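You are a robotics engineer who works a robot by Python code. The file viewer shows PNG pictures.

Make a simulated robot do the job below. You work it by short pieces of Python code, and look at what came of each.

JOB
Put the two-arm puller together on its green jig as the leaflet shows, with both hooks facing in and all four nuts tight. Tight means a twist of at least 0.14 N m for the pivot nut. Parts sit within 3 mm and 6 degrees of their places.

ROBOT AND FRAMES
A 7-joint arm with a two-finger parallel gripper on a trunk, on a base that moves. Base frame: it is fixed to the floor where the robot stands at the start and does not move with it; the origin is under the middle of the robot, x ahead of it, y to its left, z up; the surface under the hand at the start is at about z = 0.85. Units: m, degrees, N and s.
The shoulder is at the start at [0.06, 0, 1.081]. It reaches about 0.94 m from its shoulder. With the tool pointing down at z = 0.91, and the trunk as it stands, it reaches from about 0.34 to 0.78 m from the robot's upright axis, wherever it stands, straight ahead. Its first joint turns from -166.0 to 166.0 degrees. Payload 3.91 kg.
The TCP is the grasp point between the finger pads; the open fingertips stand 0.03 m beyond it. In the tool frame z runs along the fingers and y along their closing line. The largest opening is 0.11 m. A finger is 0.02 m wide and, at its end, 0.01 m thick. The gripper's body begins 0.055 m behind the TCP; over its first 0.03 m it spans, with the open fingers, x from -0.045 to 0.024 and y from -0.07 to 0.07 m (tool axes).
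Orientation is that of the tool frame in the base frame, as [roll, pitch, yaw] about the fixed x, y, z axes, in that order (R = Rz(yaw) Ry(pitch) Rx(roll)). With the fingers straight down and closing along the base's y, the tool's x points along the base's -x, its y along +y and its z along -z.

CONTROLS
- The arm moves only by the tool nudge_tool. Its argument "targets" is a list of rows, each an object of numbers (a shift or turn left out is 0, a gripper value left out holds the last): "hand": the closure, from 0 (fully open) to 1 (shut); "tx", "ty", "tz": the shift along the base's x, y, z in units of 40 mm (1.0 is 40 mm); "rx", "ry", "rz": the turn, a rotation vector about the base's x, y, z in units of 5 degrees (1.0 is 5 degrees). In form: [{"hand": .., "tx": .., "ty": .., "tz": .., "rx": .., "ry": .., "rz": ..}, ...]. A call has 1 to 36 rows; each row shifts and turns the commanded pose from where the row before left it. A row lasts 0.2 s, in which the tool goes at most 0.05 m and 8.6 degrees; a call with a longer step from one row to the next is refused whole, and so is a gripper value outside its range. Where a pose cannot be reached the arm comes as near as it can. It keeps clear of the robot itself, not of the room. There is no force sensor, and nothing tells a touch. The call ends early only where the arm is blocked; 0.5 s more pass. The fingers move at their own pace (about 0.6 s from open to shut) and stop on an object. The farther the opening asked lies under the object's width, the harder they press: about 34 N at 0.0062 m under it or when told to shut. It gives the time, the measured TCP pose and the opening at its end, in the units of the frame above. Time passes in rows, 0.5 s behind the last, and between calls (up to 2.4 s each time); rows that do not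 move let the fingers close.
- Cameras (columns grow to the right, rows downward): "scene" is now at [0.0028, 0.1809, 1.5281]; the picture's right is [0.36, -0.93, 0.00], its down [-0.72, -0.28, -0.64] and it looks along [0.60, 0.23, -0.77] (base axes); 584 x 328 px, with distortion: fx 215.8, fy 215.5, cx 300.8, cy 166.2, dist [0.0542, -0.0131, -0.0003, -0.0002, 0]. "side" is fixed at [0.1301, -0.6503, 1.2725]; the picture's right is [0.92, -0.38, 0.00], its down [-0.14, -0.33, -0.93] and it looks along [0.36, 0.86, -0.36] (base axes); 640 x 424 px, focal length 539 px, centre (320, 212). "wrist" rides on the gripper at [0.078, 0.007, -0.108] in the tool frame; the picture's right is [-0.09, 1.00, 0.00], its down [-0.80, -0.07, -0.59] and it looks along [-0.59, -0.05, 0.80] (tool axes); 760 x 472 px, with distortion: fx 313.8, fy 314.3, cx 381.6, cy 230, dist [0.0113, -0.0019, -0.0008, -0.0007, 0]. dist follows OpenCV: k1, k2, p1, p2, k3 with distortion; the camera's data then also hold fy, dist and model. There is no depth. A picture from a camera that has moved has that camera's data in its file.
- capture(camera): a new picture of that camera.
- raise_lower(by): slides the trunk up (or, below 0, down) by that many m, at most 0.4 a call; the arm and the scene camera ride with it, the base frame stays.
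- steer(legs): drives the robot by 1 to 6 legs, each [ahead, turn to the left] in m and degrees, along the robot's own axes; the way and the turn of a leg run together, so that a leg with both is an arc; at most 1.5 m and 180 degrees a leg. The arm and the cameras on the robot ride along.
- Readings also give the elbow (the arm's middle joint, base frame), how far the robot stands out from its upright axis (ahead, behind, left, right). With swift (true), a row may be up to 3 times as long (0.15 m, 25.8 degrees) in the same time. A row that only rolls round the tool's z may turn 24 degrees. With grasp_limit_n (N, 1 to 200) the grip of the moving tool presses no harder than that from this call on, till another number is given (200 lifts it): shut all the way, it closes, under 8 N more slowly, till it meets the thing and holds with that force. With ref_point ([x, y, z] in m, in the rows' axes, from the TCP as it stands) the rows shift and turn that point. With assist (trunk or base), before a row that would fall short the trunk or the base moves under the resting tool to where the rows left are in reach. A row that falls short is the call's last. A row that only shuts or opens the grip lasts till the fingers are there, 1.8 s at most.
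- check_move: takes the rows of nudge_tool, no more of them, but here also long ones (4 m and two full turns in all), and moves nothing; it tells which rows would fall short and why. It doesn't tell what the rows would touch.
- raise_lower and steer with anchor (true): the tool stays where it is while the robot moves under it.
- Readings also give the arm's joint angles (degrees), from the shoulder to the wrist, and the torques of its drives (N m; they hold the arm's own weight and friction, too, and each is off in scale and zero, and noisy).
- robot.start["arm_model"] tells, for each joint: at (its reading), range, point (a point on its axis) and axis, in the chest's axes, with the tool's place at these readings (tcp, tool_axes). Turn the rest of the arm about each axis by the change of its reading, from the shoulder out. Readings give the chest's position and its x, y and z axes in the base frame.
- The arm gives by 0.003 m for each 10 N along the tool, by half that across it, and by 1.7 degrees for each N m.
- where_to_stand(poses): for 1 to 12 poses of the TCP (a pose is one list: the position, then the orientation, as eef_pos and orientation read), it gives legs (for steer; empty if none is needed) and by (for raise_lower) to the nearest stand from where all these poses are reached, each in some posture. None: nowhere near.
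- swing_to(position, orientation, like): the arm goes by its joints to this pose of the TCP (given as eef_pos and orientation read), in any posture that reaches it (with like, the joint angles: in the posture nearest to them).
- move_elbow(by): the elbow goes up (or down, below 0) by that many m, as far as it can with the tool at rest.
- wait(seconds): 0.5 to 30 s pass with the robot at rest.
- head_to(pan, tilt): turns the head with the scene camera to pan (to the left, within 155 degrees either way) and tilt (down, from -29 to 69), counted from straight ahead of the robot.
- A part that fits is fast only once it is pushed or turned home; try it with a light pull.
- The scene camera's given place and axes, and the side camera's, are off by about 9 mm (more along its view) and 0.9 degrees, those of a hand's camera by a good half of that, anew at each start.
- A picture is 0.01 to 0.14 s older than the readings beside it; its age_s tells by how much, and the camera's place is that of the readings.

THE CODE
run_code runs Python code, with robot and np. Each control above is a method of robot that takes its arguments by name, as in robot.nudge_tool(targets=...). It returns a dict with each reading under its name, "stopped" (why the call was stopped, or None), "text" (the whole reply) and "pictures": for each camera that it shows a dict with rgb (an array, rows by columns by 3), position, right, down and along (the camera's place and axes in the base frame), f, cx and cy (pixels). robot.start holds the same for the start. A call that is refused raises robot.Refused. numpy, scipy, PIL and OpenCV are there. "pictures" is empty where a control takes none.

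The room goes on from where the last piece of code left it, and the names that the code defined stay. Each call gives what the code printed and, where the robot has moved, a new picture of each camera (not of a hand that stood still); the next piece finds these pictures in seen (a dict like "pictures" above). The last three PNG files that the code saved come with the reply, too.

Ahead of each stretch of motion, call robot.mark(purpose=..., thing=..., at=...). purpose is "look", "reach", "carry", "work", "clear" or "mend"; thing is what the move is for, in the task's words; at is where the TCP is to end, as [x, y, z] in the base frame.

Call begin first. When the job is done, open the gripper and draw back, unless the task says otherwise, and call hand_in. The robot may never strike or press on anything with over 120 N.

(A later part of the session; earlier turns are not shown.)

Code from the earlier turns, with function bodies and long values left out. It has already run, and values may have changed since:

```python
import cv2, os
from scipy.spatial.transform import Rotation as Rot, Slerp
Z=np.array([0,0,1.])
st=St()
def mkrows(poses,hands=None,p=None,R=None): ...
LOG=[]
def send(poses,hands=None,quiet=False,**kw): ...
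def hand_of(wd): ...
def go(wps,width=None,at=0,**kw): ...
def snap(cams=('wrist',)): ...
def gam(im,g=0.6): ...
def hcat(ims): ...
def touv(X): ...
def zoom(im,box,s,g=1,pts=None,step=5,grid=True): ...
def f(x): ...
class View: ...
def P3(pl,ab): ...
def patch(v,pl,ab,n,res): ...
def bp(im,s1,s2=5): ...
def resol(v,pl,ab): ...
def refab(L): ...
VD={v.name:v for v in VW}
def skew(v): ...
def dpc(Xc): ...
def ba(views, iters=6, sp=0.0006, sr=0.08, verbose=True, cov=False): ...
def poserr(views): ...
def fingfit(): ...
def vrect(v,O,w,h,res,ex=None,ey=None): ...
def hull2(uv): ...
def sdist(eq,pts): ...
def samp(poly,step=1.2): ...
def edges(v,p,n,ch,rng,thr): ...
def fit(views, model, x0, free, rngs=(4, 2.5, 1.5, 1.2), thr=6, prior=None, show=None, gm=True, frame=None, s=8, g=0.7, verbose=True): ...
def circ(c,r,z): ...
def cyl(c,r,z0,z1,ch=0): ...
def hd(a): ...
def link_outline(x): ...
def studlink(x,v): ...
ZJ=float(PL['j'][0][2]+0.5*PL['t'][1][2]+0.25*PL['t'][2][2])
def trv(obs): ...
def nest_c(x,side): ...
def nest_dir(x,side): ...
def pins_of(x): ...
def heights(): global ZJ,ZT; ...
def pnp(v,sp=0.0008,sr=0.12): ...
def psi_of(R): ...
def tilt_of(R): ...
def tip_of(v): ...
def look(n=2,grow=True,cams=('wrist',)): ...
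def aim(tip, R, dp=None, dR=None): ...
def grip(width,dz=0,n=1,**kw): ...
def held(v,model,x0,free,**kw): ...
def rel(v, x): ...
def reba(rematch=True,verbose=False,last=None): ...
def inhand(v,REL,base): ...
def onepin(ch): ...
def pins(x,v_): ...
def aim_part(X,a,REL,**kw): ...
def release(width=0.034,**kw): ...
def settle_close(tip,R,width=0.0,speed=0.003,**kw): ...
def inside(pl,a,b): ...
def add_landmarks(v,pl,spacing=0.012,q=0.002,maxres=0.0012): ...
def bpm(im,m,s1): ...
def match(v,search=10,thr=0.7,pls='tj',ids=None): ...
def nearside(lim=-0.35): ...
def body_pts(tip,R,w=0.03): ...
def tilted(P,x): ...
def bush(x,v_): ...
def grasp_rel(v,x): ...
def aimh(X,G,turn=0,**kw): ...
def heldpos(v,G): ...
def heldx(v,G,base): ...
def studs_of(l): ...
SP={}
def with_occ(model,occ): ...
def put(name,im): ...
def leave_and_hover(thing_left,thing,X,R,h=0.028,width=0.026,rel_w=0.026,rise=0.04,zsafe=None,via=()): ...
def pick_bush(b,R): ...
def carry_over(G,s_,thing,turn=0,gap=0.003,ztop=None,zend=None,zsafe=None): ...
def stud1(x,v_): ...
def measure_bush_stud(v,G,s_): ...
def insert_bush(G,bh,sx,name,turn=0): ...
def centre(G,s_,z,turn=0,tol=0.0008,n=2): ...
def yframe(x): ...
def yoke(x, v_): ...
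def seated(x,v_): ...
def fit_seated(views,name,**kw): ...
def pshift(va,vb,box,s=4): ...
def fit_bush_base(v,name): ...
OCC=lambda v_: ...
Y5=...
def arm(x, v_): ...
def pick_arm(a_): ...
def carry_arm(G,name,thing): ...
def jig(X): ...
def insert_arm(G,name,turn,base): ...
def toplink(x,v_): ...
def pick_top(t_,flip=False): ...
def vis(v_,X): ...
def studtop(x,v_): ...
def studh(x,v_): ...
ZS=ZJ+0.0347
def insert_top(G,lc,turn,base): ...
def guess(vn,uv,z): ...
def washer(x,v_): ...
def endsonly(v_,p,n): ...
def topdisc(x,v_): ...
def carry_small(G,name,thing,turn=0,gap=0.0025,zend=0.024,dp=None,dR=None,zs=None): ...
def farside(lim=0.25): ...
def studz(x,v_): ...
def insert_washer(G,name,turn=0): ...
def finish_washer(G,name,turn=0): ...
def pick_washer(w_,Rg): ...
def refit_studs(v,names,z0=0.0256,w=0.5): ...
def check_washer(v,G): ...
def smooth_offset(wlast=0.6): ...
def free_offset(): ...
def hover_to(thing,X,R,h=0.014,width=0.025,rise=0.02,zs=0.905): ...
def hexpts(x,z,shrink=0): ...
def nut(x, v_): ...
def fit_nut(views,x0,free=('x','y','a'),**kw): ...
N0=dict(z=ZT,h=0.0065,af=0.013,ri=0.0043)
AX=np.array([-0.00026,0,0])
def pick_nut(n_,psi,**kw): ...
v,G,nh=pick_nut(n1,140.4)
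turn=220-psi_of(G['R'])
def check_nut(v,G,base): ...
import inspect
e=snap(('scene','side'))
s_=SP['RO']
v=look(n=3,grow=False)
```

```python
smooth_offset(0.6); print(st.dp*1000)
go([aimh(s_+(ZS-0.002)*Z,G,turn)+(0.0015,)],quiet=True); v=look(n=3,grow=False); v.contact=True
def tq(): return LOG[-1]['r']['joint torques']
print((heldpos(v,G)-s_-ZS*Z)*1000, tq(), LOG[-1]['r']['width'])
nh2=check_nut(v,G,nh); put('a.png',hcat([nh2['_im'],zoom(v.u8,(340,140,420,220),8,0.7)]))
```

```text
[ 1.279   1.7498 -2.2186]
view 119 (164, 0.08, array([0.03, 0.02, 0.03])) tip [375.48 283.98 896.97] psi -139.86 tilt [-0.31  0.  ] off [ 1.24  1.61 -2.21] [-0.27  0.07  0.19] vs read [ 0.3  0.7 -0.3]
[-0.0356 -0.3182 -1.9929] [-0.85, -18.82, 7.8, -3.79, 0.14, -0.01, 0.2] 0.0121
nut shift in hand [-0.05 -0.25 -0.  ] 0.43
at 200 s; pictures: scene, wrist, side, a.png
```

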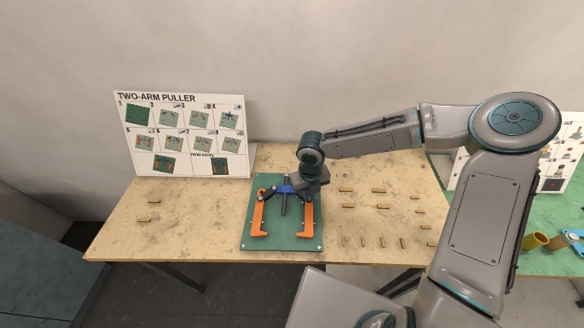

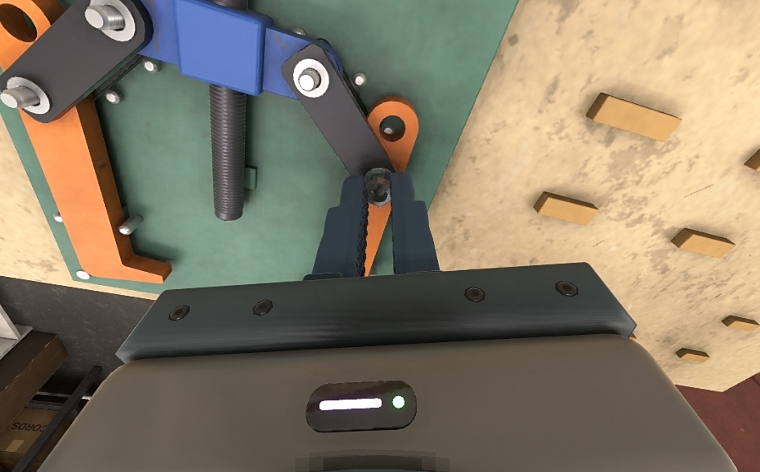

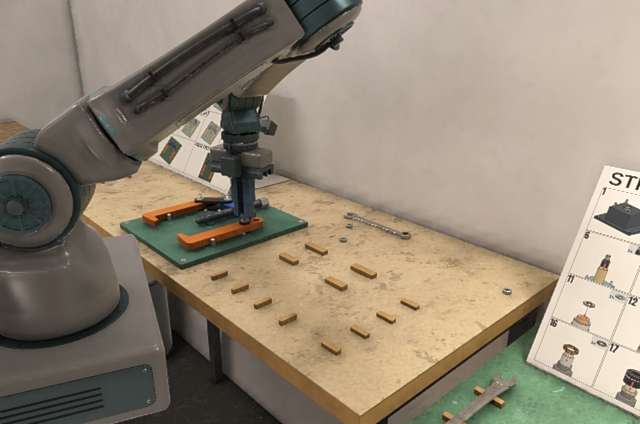

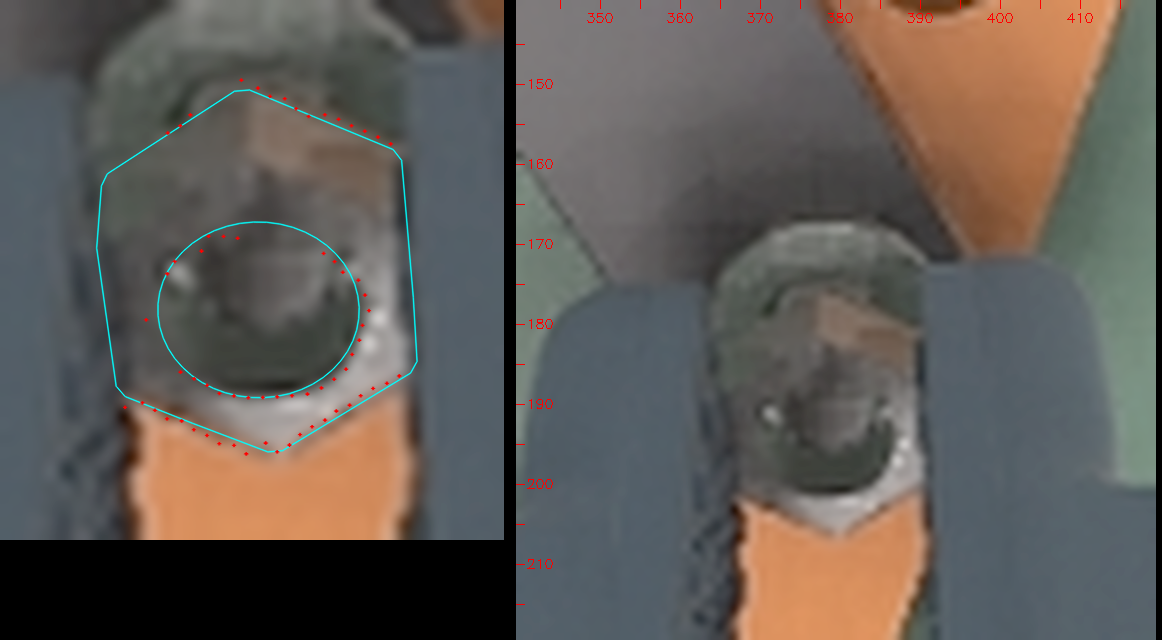

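```python
v.contact=False; dp0=st.dp.copy()
go([(st.p-0.0025*Z,st.R,0.0015)],quiet=True); v=look(n=3,grow=False); v.contact=True
print((heldpos(v,G)-s_-ZS*Z)*1000, tq(), LOG[-1]['r']['width'])
nh2=check_nut(v,G,nh); put('a.png',hcat([nh2['_im'],zoom(v.u8,(340,140,420,220),8,0.7)]))
```

```text
view 120 (163, 0.07, array([0.03, 0.02, 0.03])) tip [375.53 284.2  895.02] psi -139.88 tilt [-0.28 -0.01] off [ 1.28  1.82 -1.67] [-0.23  0.05  0.17] vs read [ 0.8  0.4 -0.3]
[ 0.0111 -0.0875 -3.9496] [-0.21, -18.68, 7.96, -3.36, 0.01, -0.21, 0.16] 0.0121
nut shift in hand [-0.11  0.04  0.  ] 0.25
at 200 s; pictures: scene, wrist, side, a.png
```

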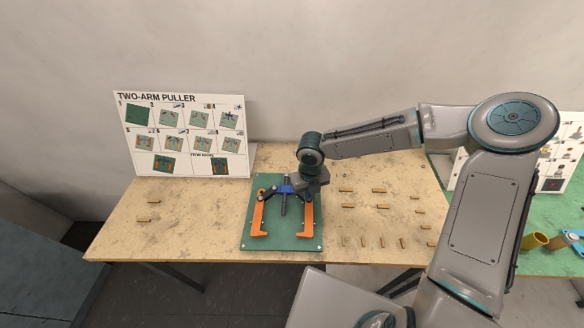

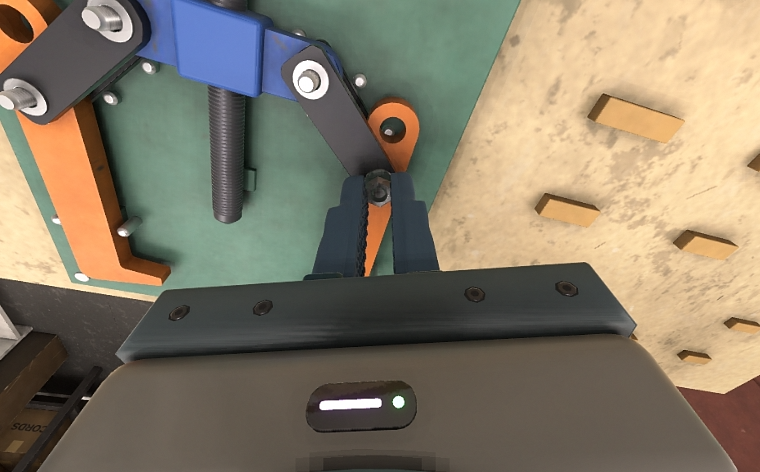

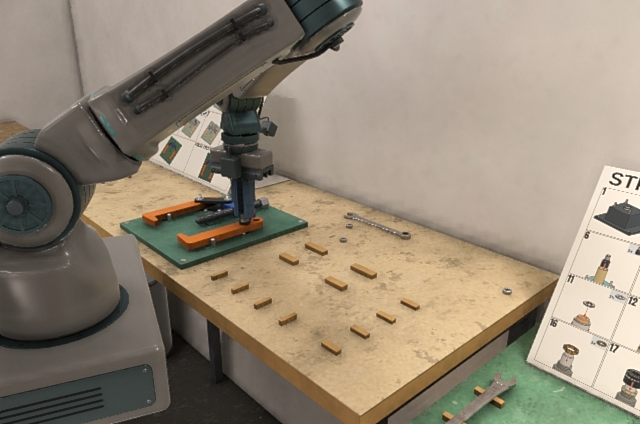

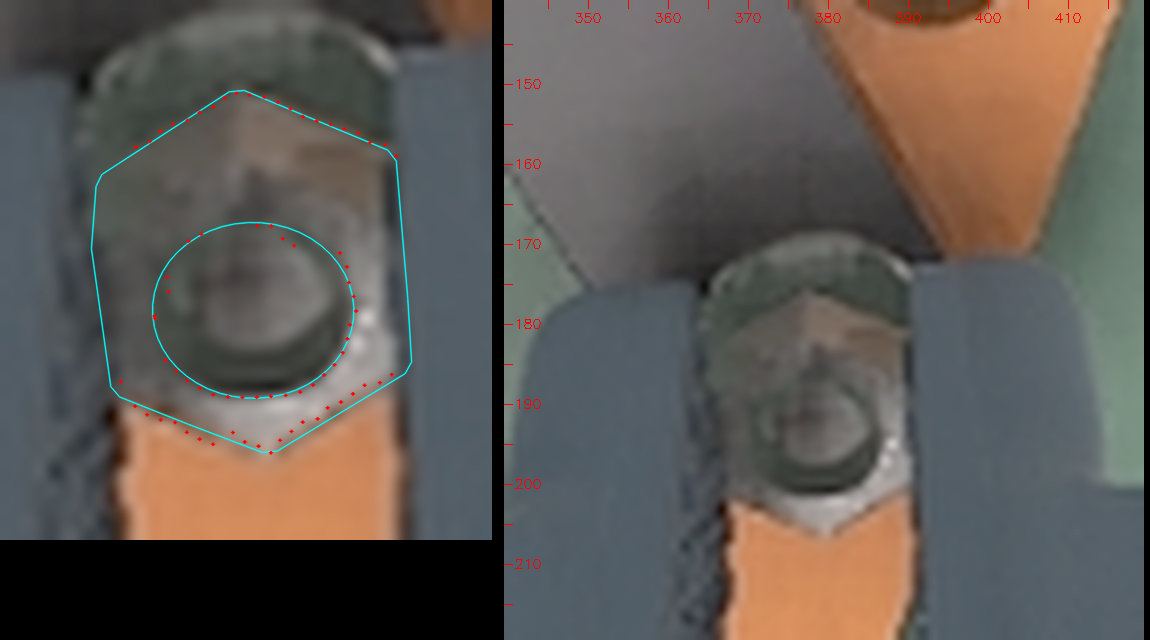

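```python
go([(st.p-0.0025*Z,st.R,0.0015)],quiet=True); v=look(n=3,grow=False); v.contact=True
print((heldpos(v,G)-s_-ZS*Z)*1000, tq(), LOG[-1]['r']['width'])
nh2=check_nut(v,G,nh); put('a.png',hcat([nh2['_im'],zoom(v.u8,(340,140,420,220),8,0.7)]))
```

```text
view 121 (162, 0.08, array([0.03, 0.02, 0.03])) tip [375.53 284.18 894.94] psi -139.88 tilt [-0.21 -0.05] off [1.26 1.76 0.75] [-0.16  0.01  0.17] vs read [ 0.4  0.5 -0.4]
[ 0.0116 -0.1068 -4.0279] [-1.22, -16.37, 5.84, -3.11, -0.07, -0.3, 0.15] 0.0121
nut shift in hand [-0.11  0.02  0.  ] 0.25
at 201 s; pictures: scene, wrist, side, a.png
```

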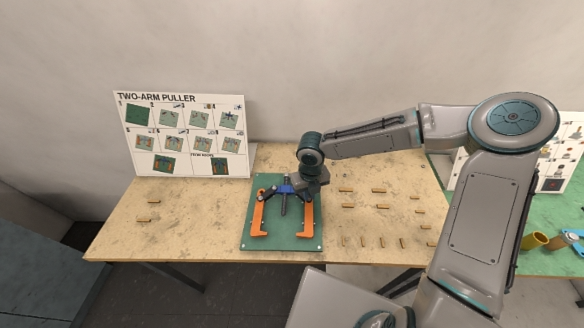

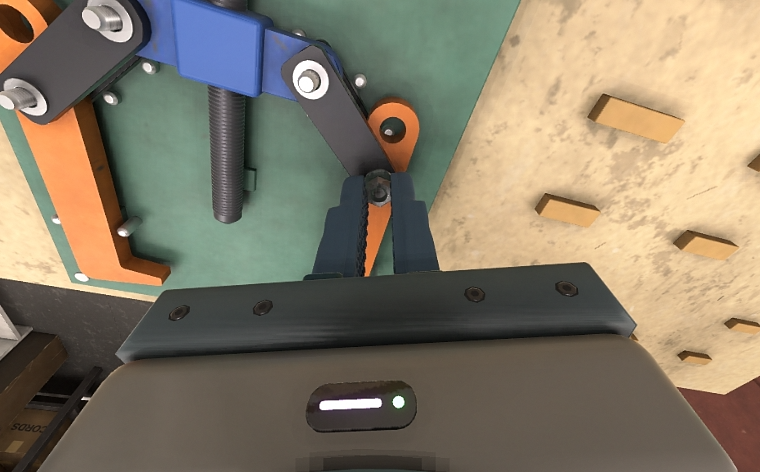

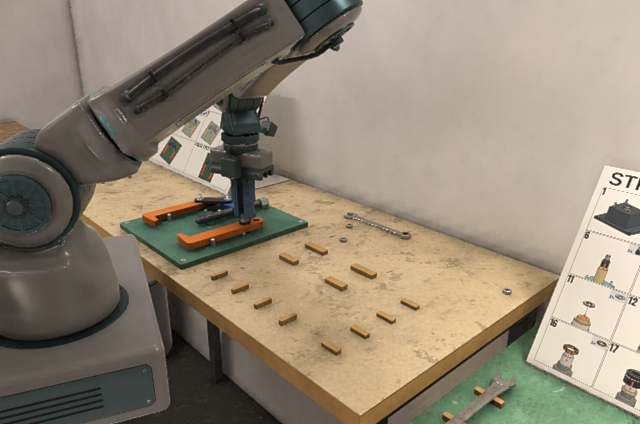

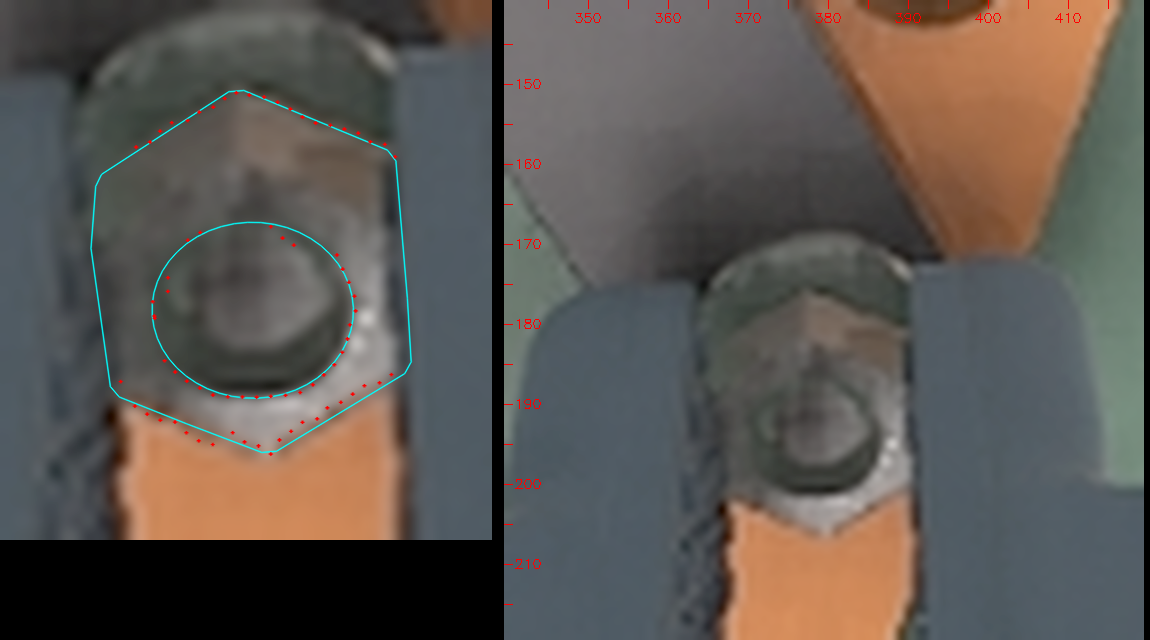

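```python
def rollposes(deg,step=23.5,ease=True,p=None,R=None):
    p=st.p if p is None else p; R=st.R if R is None else R
    n=max(1,int(np.ceil(abs(deg)/step+(0.9 if ease and abs(deg)>40 else 0))))
    w=np.ones(n)
    if ease and n>2: w[0]=w[-1]=0.55
    a=np.cumsum(w)/w.sum()*deg
    return [(p.copy(),R*Rot.from_euler('z',x,degrees=True)) for x in a]
P=rollposes(272); rows=mkrows(P); print(len(rows),[round(5*np.linalg.norm([r['rx'],r['ry'],r['rz']]),1) for r in rows])
print(robot.check_move(targets=rows)['text'])
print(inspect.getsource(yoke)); 
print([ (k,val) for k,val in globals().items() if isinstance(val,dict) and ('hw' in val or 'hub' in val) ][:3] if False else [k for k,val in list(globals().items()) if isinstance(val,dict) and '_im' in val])
print({k:np.round(touv(SP[k]),4) for k in ('RO','RI','LI','LO')})
```

```text
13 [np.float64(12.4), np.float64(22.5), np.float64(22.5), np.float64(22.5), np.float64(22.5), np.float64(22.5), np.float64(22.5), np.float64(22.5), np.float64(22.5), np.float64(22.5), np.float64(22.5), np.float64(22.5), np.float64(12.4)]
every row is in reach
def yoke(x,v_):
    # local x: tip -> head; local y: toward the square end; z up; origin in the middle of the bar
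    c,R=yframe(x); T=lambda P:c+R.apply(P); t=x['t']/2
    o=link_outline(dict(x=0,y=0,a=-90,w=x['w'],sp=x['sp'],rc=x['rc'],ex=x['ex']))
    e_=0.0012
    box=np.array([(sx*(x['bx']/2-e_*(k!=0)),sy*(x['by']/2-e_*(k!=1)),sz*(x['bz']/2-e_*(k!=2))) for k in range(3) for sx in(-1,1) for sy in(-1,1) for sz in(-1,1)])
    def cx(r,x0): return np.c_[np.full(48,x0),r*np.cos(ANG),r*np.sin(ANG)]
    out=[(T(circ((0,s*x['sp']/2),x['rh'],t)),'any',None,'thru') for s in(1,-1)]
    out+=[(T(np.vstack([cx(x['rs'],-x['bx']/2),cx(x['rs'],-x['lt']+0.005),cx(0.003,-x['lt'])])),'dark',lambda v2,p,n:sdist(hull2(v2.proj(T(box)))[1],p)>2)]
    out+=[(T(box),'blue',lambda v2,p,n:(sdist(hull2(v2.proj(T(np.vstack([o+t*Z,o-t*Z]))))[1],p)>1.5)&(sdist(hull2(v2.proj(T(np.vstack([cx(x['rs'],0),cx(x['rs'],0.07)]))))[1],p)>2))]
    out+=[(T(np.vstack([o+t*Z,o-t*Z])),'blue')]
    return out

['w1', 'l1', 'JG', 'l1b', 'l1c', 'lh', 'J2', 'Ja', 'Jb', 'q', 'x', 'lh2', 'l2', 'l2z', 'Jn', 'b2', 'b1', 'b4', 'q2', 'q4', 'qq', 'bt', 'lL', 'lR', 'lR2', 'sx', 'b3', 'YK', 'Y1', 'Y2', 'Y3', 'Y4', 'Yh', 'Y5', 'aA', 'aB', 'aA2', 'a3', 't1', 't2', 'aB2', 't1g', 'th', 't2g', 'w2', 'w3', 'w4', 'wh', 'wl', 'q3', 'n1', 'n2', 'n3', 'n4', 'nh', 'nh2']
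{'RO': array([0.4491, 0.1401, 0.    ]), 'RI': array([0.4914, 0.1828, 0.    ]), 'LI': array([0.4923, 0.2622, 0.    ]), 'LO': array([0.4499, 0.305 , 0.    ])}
at 201 s; pictures: scene, wrist, side
```

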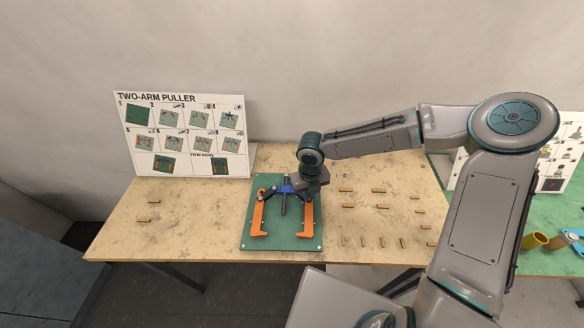

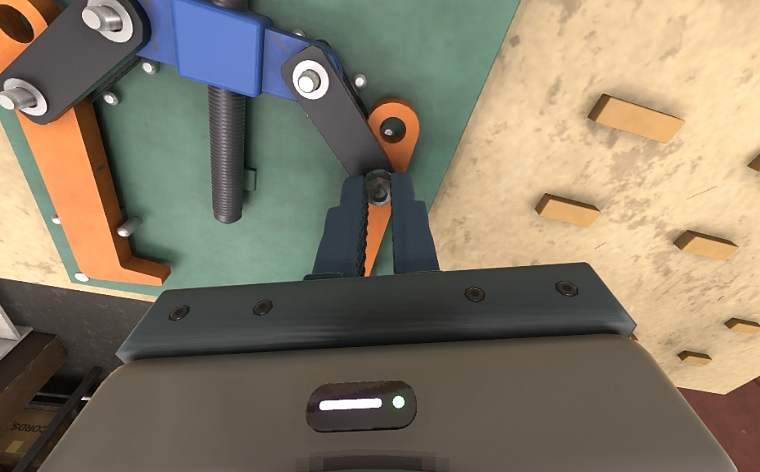

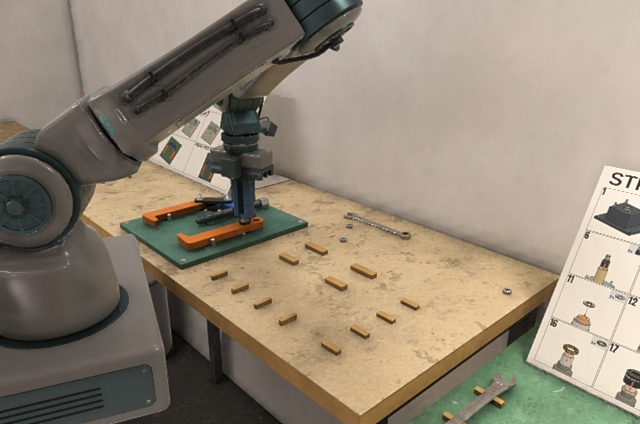

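```python
print({k:v_ for k,v_ in Y5.items() if k[0]!='_'},ZJ)
robot.mark(purpose="work",thing="nut",at=list(st.p))
z0=heldpos(v,G)[2]
e=send(rollposes(272)); v=look(n=3,grow=False); v.contact=True
print((heldpos(v,G)-s_-ZS*Z)*1000, tq(), LOG[-1]['r']['width'],LOG[-1]['r']['joint angles'])
nh2=check_nut(v,G,nh); put('a.png',hcat([nh2['_im'],zoom(v.u8,(340,140,420,220),8,0.7)]))
```

```text
{'x': 0.3866187162245526, 'y': 0.37621274212269606, 'z': 0.8742635489695573, 'a': 19.02124016176034, 'ap': 0, 'ar': 0, 't': 0.012, 'w': 0.02542589526543594, 'sp': 0.08, 'rc': 0.006622611844386153, 'ex': 0.012611886467181806, 'bx': 0.0314, 'by': 0.0352, 'bz': 0.0215, 'rh': 0.006867692973403441, 'rs': 0.00805590228358523, 'lt': 0.10004114016261849} 0.8622418163016242
#122 t=203.8 cmd [0.3742 0.2825 0.9244] d(mm) [-0.   1.2 -1.3] dR [-0.11 -0.06  0.25] w 0.0121 q [-26.1, 27.9, 19.0, 121.0, -16.2, 33.6, 108.5] tq [-0.41, -16.54, 1.44, -4.24, 0.22, -0.37, 0.15] chest [0.0, -0.0006, 1.0821]
view 122 (88, 0.11, array([0.03, 0.04, 0.03])) tip [374.41 284.33 893.89] psi -51.82 tilt [-0.08 -0.06] off [ 0.14  1.84 -0.29] [-0.03 -0.    0.23] vs read [-0.5  0.8  0.2]
[-0.3413 -0.044  -5.0747] [-0.41, -16.54, 1.44, -4.24, 0.22, -0.37, 0.15] 0.0121 [-26.1, 27.9, 19.0, 121.0, -16.2, 33.6, 108.5]
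nut shift in hand [ 0.13  0.08 -0.  ] 0.23
at 204 s; pictures: scene, wrist, side, a.png
```

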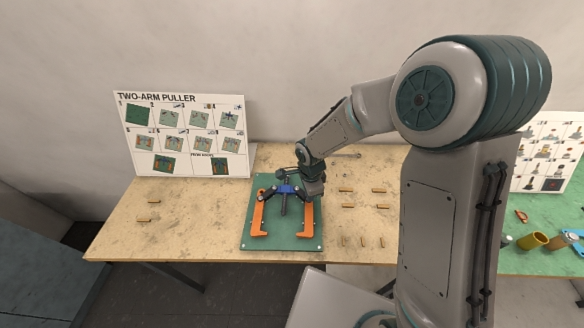

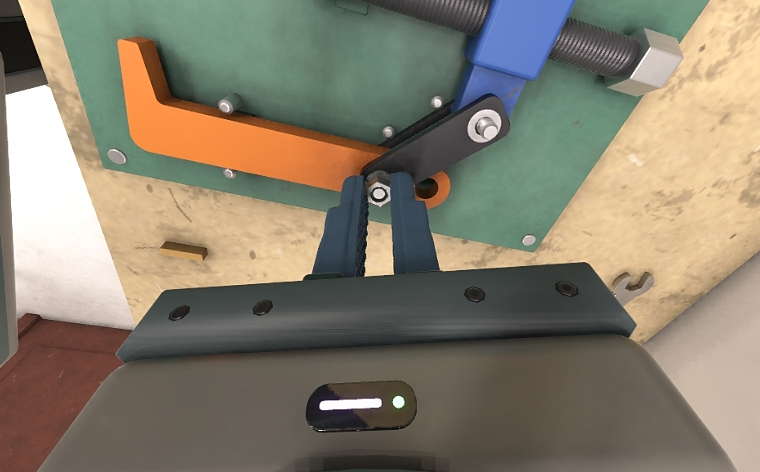

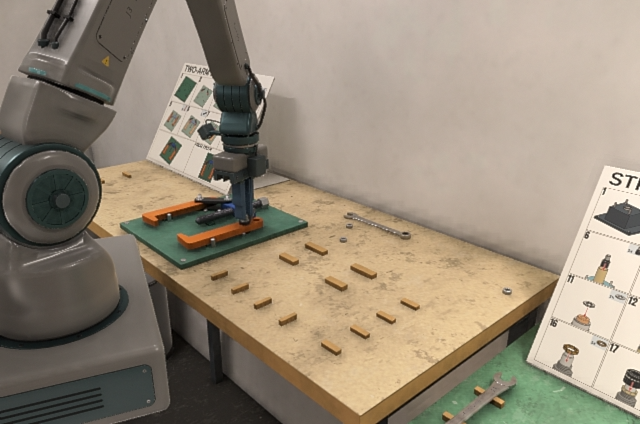

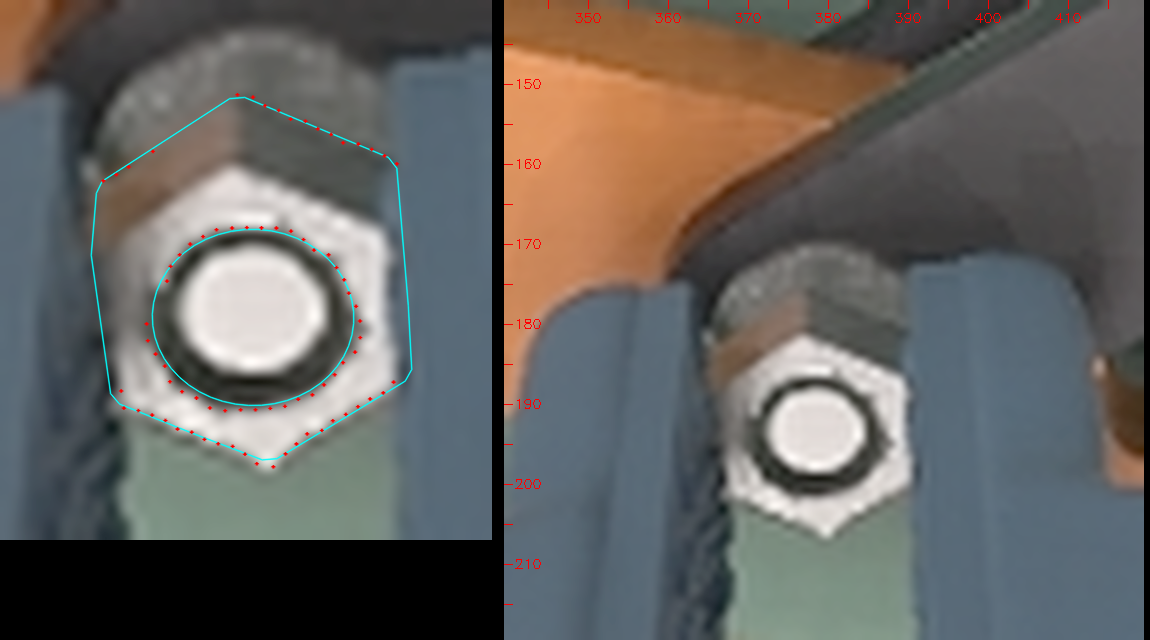

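```python
def turnposes(p,R,deg,shift=np.zeros(3),last=10.):
    # first row: slow start with the shift; then pure rolls; a short last row
    sg=np.sign(deg); A=abs(deg); first=min(8.0,A)
    p1=np.array(p)+shift; a=[first]
    if A>first+last+5:
        n=int(np.ceil((A-first-last)/23.6)); a+=list(first+np.arange(1,n+1)/n*(A-first-last))+[A]
    elif A>first: a+=[A]
    return [(p1.copy(),R*Rot.from_euler('z',sg*x,degrees=True)) for x in a]
class Seq:
    def __init__(s): s.P=[];s.H=[];s.p=st.p.copy();s.R=st.R
    def add(s,poses,hand=None):
        for q in poses: s.P.append(q); s.H.append(hand)
        s.p,s.R=np.array(poses[-1][0]),poses[-1][1]; return s
    def turn(s,deg,shift=np.zeros(3),**kw): return s.add(turnposes(s.p,s.R,deg,np.array(shift,float),**kw))
    def hold(s,n=1): return s.add([(s.p.copy(),s.R)]*n)
    def hand(s,w): return s.add([(s.p.copy(),s.R)],hand_of(w))
    def run(s,**kw): return send(s.P,s.H,**kw)
OPEN=0.022
robot.mark(purpose="work",thing="nut",at=list(st.p))
Seq().turn(48).hold(2).hand(OPEN).turn(-300,[0.0002,0,0.0013]).run()
v=look(n=3,grow=False)
nb=fit([v],nut,dict(N0,x=s_[0],y=s_[1],z=ZS-0.0053,a=psi_of(v.R)),['x','y','a'],rngs=(3,2,1.5,1.2),s=12,gm=False); put('a.png',hcat([nb['_im'],zoom(v.u8,(330,140,430,220),7,0.7)]))
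print('tip-stud',(tip_of(v)-s_-ZS*Z)*1000,'a-psi',(nb['a']-psi_of(v.R)+30)%60-30)
```

```text
#123 t=208.7 cmd [0.3744 0.2825 0.9257] d(mm) [ 0.7 -0.1 -2.6] dR [-0.08  0.12  0.05] w 0.0224 q [11.5, 54.2, 72.3, 120.9, -64.0, 59.4, -103.6] tq [-1.09, -18.95, 7.31, -3.35, 0.14, -0.16, 0.15] chest [0.0006, -0.0007, 1.0803]
view 123 (174, 0.08, array([0.02, 0.02, 0.03])) tip [376.51 283.43 893.36] psi -159.97 tilt [-0.11  0.01] off [ 2.07  0.96 -2.13] [-0.06  0.07  0.08] vs read [ 0.5  1.2 -0.1]
{'x': 374.99, 'y': 283.77, 'a': -160.38} med 0.28 n 113
tip-stud [ 1.4198 -0.5011 -3.585 ] a-psi -0.4073910493585515
at 209 s; pictures: scene, wrist, side, a.png
```

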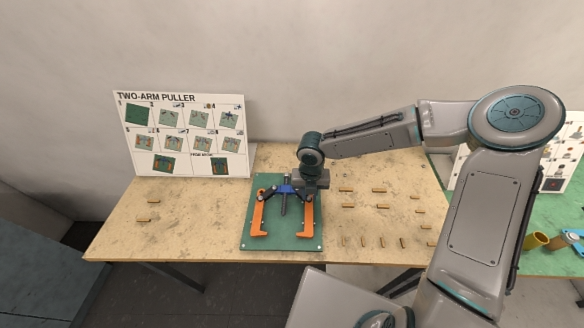

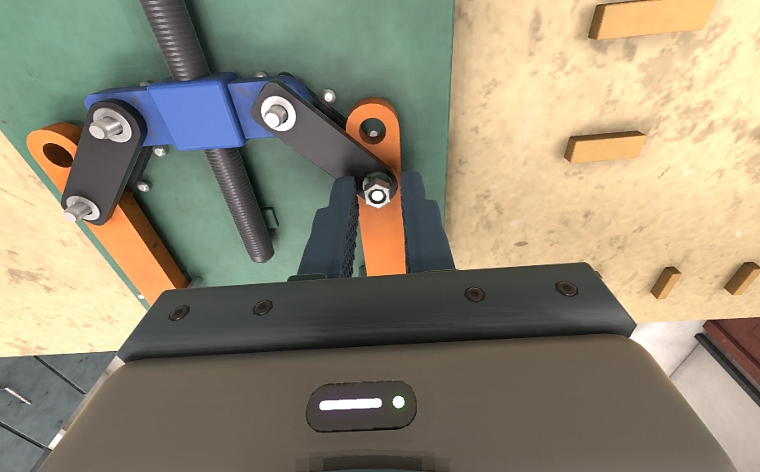

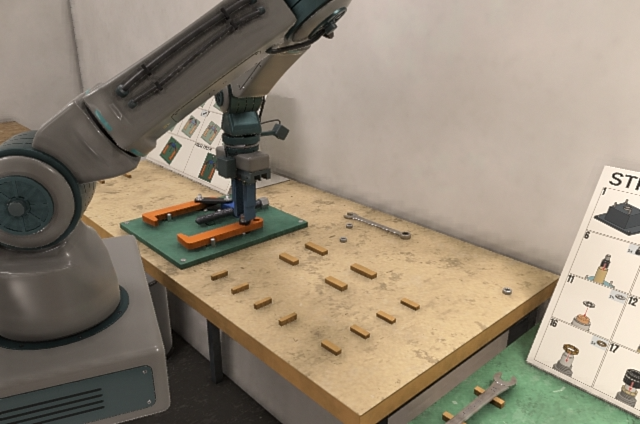

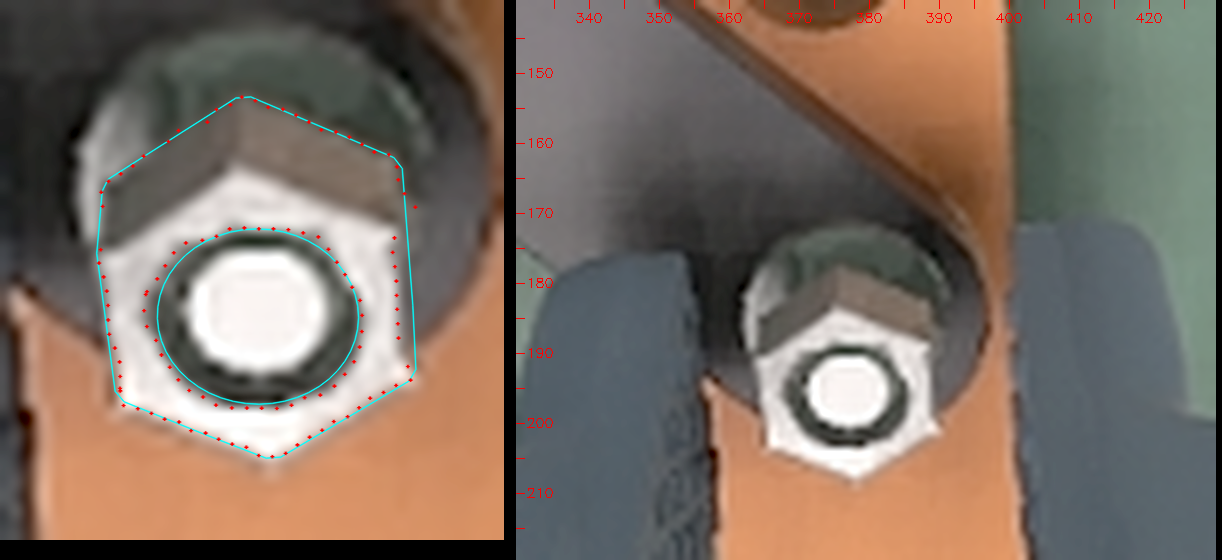

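```python
def rep_nut(s_,zn):
    v=look(n=3,grow=False); v.contact=True
    print('tip-stud',((tip_of(v)-s_-ZS*Z)*1000).round(2),'tq',tq(),'w',LOG[-1]['r']['width'])
    nb=fit([v],nut,dict(N0,x=s_[0],y=s_[1],z=zn,a=psi_of(v.R),keep=endsonly),['z','a'],rngs=(3,2,1.5,1.2),s=12,gm=False,verbose=False)
    print('nut bottom vs ZS %.2f'%((nb['z']-ZS)*1000),'a-psi %.1f'%((nb['a']-psi_of(v.R)+30)%60-30),'rms %.2f'%nb['_rms'])
    put('a.png',hcat([nb['_im'],zoom(v.u8,(330,140,430,220),7,0.7)])); return v,nb
sRO=np.array([0.37499,0.28377,0])
q=Seq(); q.add([(q.p+np.array([-0.001,0.0003,0.0003]),q.R)]).hold(1).hand(0).turn(300,[0.0005,-0.0004,-0.0006]).run()
v,nb=rep_nut(sRO,ZS-0.0063)
```

```text
#124 t=212.8 cmd [0.3739 0.2824 0.9254] d(mm) [ 1.2  0.6 -2.5] dR [ 0.16  0.14 -0.05] w 0.012 q [-36.9, 26.8, 6.0, 121.0, -4.9, 32.6, 146.4] tq [-0.72, -18.91, 0.26, -5.72, 0.22, -0.12, 0.12] chest [0.0004, 0.001, 1.0812]
view 124 (183, 0.08, array([0.03, 0.02, 0.02])) tip [375.19 284.25 893.25] psi -99.98 tilt [-0.05  0.16] off [ 1.33  1.84 -1.94] [-0.01  0.23  0.07] vs read [-0.1  0.5  0. ]
tip-stud [ 0.2   0.48 -3.7 ] tq [-0.72, -18.91, 0.26, -5.72, 0.22, -0.12, 0.12] w 0.012
nut bottom vs ZS -6.25 a-psi -8.1 rms 0.27
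at 213 s; pictures: scene, wrist, side, a.png
```

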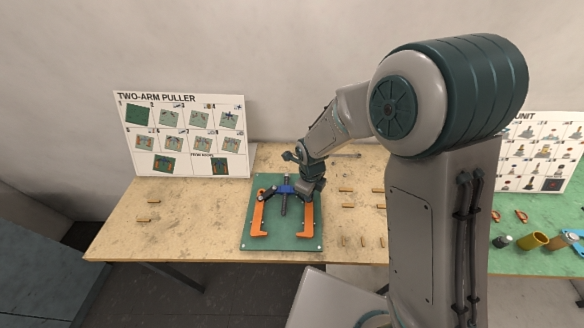

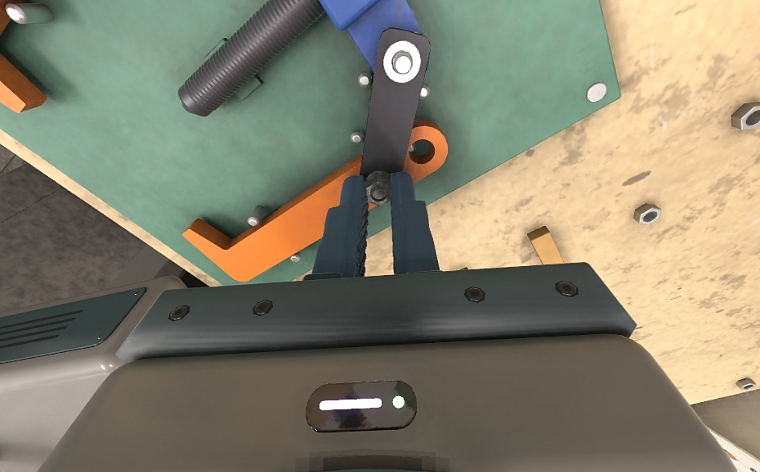

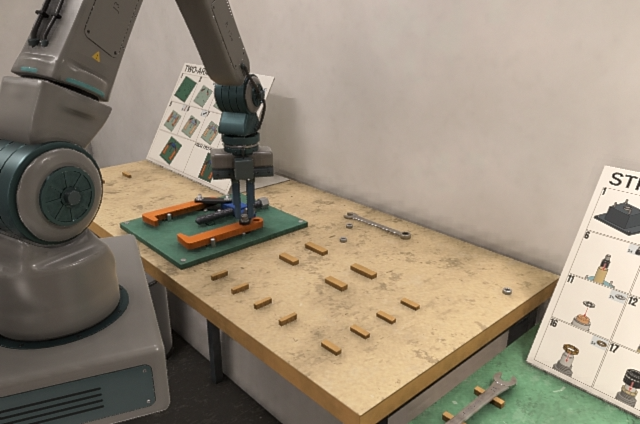

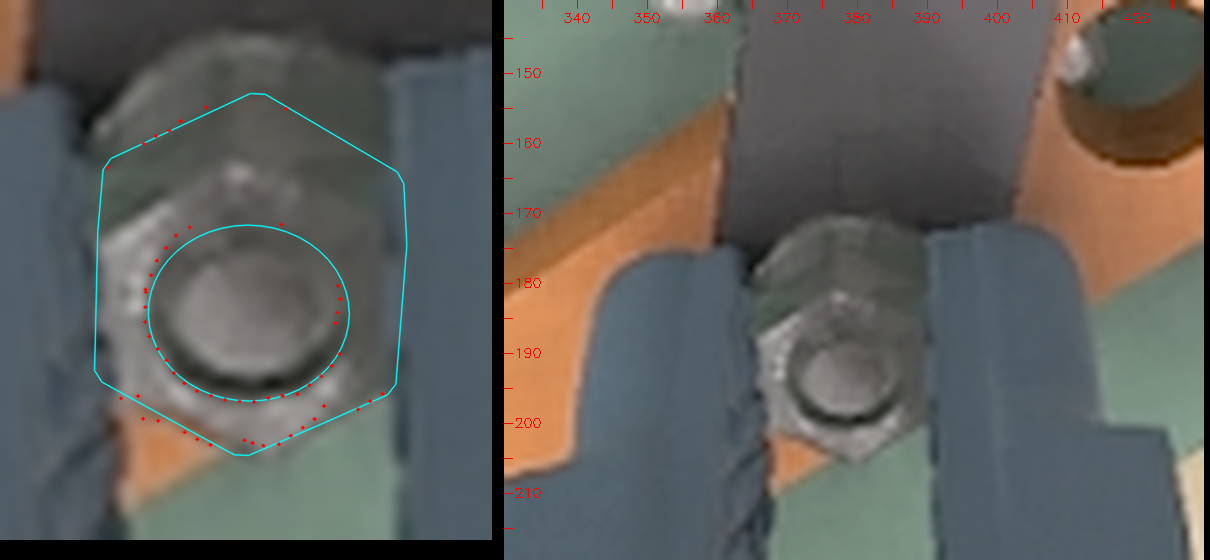

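```python
q=Seq(); q.hand(OPEN).turn(-300,[-0.0004,0.0002,-0.0008]).hold(2).hand(0).turn(300,[0.0002,-0.0003,-0.0007]).run()
v,nb=rep_nut(sRO,ZS-0.0073)
```

```text
#125 t=220.1 cmd [0.3737 0.2823 0.9239] d(mm) [ 0.9  1.  -2.6] dR [-0.05  0.08 -0.25] w 0.0121 q [-35.7, 27.0, 7.5, 121.2, -6.4, 32.2, 148.2] tq [0.15, -19.61, 0.65, -6.35, 0.03, -0.22, 0.12] chest [0.0004, 0.0011, 1.0812]
view 125 (182, 0.08, array([0.03, 0.02, 0.02])) tip [374.37 284.12 891.32] psi -100.31 tilt [-0.1   0.04] off [ 0.66  1.84 -2.37] [-0.06  0.1  -0.26] vs read [-0.1  0.1 -0.1]
tip-stud [-0.62  0.35 -5.62] tq [0.15, -19.61, 0.65, -6.35, 0.03, -0.22, 0.12] w 0.0121
nut bottom vs ZS -8.13 a-psi -10.7 rms 0.35
at 220 s; pictures: scene, wrist, side, a.png
```

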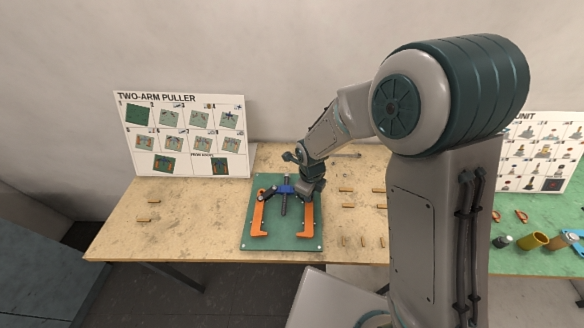

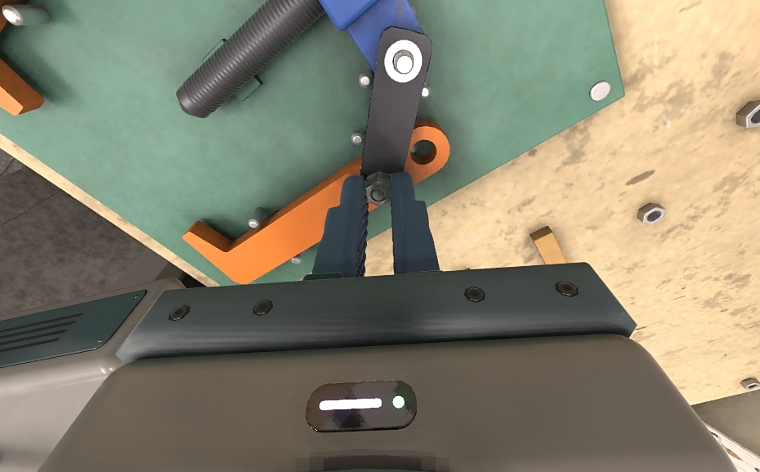

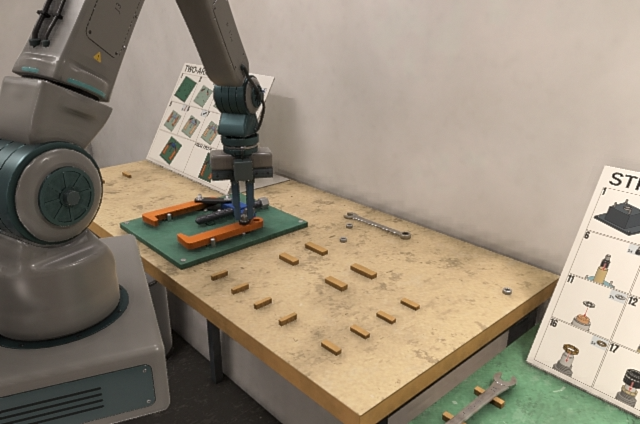

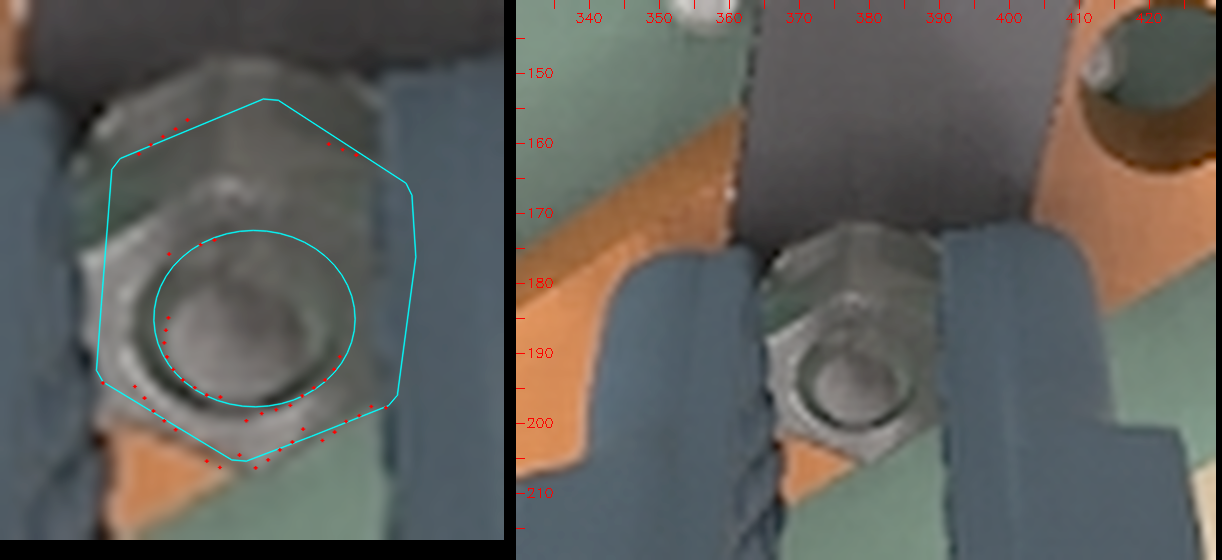

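```python
ims=[]
for k in (121,122,123,124,125):
    w_=VD[k]; ims.append(cv2.resize(gam(np.clip(w_.e['avg'][166:212,358:398],0,255),0.7),None,fx=9,fy=9,interpolation=cv2.INTER_CUBIC))
put('a.png',hcat(ims[:3])); put('b.png',hcat(ims[3:]))
```

```text
at 220 s; pictures: a.png, b.png
```

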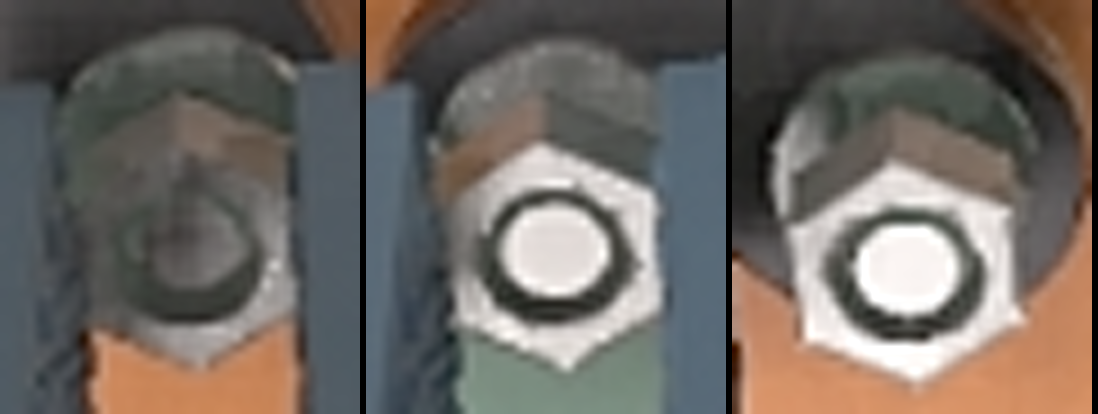

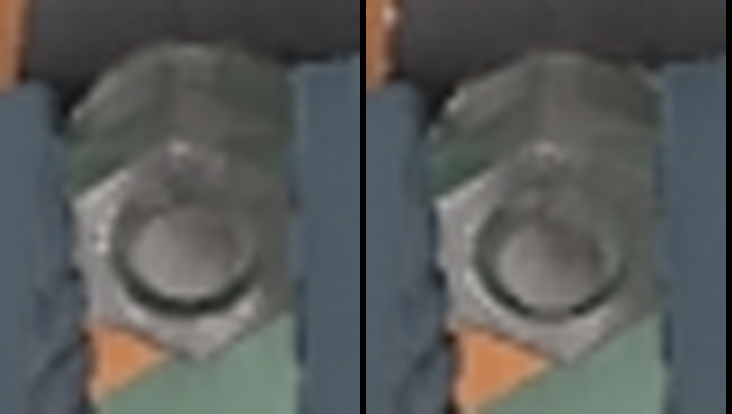

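```python
def rep2(s_):
    v=look(n=6,grow=False); v.contact=True; r=LOG[-1]['r']
    print('tip-stud',((tip_of(v)-s_-ZS*Z)*1000).round(2),'tq',tq(),'w',r['width'],'q7',r['joint angles'][6])
    put('a.png',hcat([cv2.resize(gam(np.clip(v.e['avg'][160:216,350:406],0,255),0.7),None,fx=10,fy=10,interpolation=cv2.INTER_CUBIC)])); return v
q=Seq(); q.hand(OPEN).turn(-300,[0,0,-0.0001]).hold(2).hand(0).turn(300,[0.0001,-0.0001,-0.0007]).run()
v=rep2(sRO)
```

```text
#126 t=227.4 cmd [0.3738 0.2822 0.9231] d(mm) [ 0.6  1.1 -3.2] dR [ 0.03 -0.03  0.05] w 0.0121 q [-36.2, 27.0, 6.9, 121.2, -5.9, 32.0, 147.5] tq [-0.19, -19.84, -0.43, -5.23, -0.04, 0.2, 0.16] chest [0.0011, 0.0001, 1.0809]
view 126 (180, 0.09, array([0.03, 0.02, 0.02])) tip [375.21 284.45 890.3 ] psi -100.13 tilt [ 0.04 -0.05] off [ 1.34  2.2  -2.59] [ 0.08  0.01 -0.08] vs read [ 0.   1.  -0.5]
tip-stud [ 0.22  0.68 -6.64] tq [-0.19, -19.84, -0.43, -5.23, -0.04, 0.2, 0.16] w 0.0121 q7 147.5
at 227 s; pictures: scene, wrist, side, a.png
```

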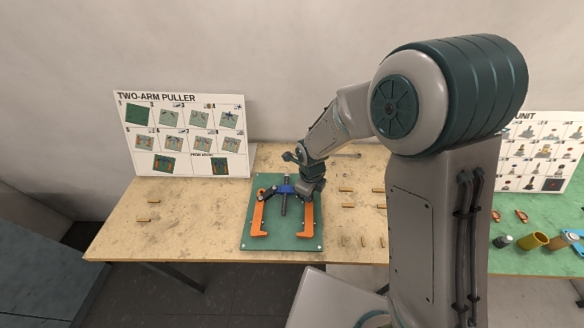

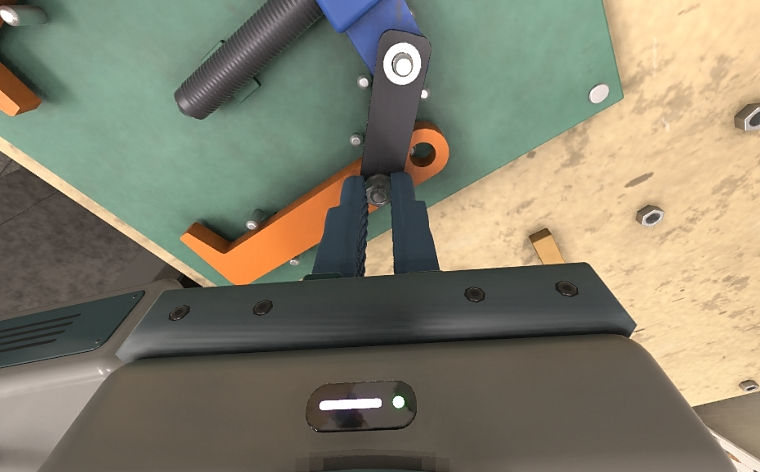

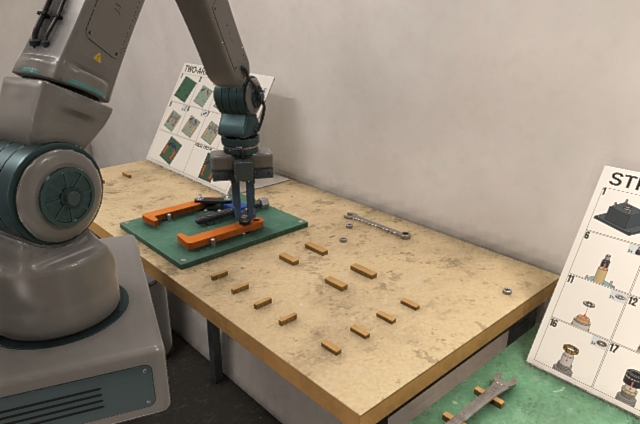

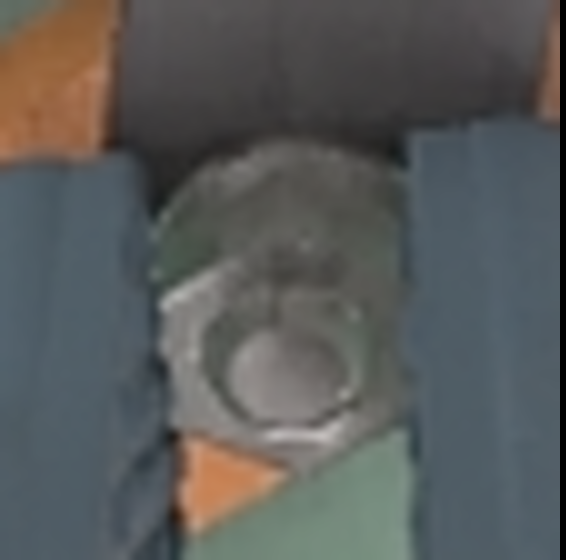

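```python
def tq7(n=8):
    T=np.array([robot.capture(camera='side')['joint torques'] for _ in range(n)]); return T[:,6].mean(),T[:,6].std(),T[:,1].mean()
print('before',tq7())
q=Seq(); q.hand(OPEN).turn(-300,[-0.0001,-0.0001,-0.0003]).hold(2).hand(0).turn(170,[0.0,0.0,-0.0006]).run()
print('after 170',tq7())
v=rep2(sRO)
```

```text
Traceback (most recent call last):
  File "code102", line 3, in <module>
    print('before',tq7())
                   ~~~^^
  File "code102", line 2, in tq7
    T=np.array([robot.capture(camera='side')['joint torques'] for _ in range(n)]); return T[:,6].mean(),T[:,6].std(),T[:,1].mean()
                ~~~~~~~~~~~~~~~~~~~~~~~~~~~~^^^^^^^^^^^^^^^^^
KeyError: 'joint torques'
at 227 s; pictures: none, as the robot has not moved
```

```python
r=robot.capture(camera='side'); print(r.keys(), r['text'])
r=robot.check_move(targets=[dict(tz=0.01)]); print(r.keys(), r['text'])
print([ (e_['r']['joint torques'][6]) for e_ in LOG[-40:] if 'joint torques' in e_['r']])
```

```text
dict_keys(['stopped', 'text', 'taken', 'pictures']) taken
dict_keys(['stopped', 'text', 'every row is in reach', 'pictures']) every row is in reach
[0.09, 0.14, 0.15, 0.16, 0.12, 0.16, 0.11, 0.16, 0.12, 0.13, 0.1, 0.09, 0.18, 0.17, 0.17, 0.15, 0.08, 0.16, 0.08, 0.15, 0.17, 0.13, 0.07, 0.12, 0.15, 0.09, 0.1, 0.15, 0.08, 0.18, 0.13, 0.11, 0.2, 0.16, 0.15, 0.15, 0.15, 0.12, 0.12, 0.16]
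at 227 s; pictures: scene, wrist, side
```

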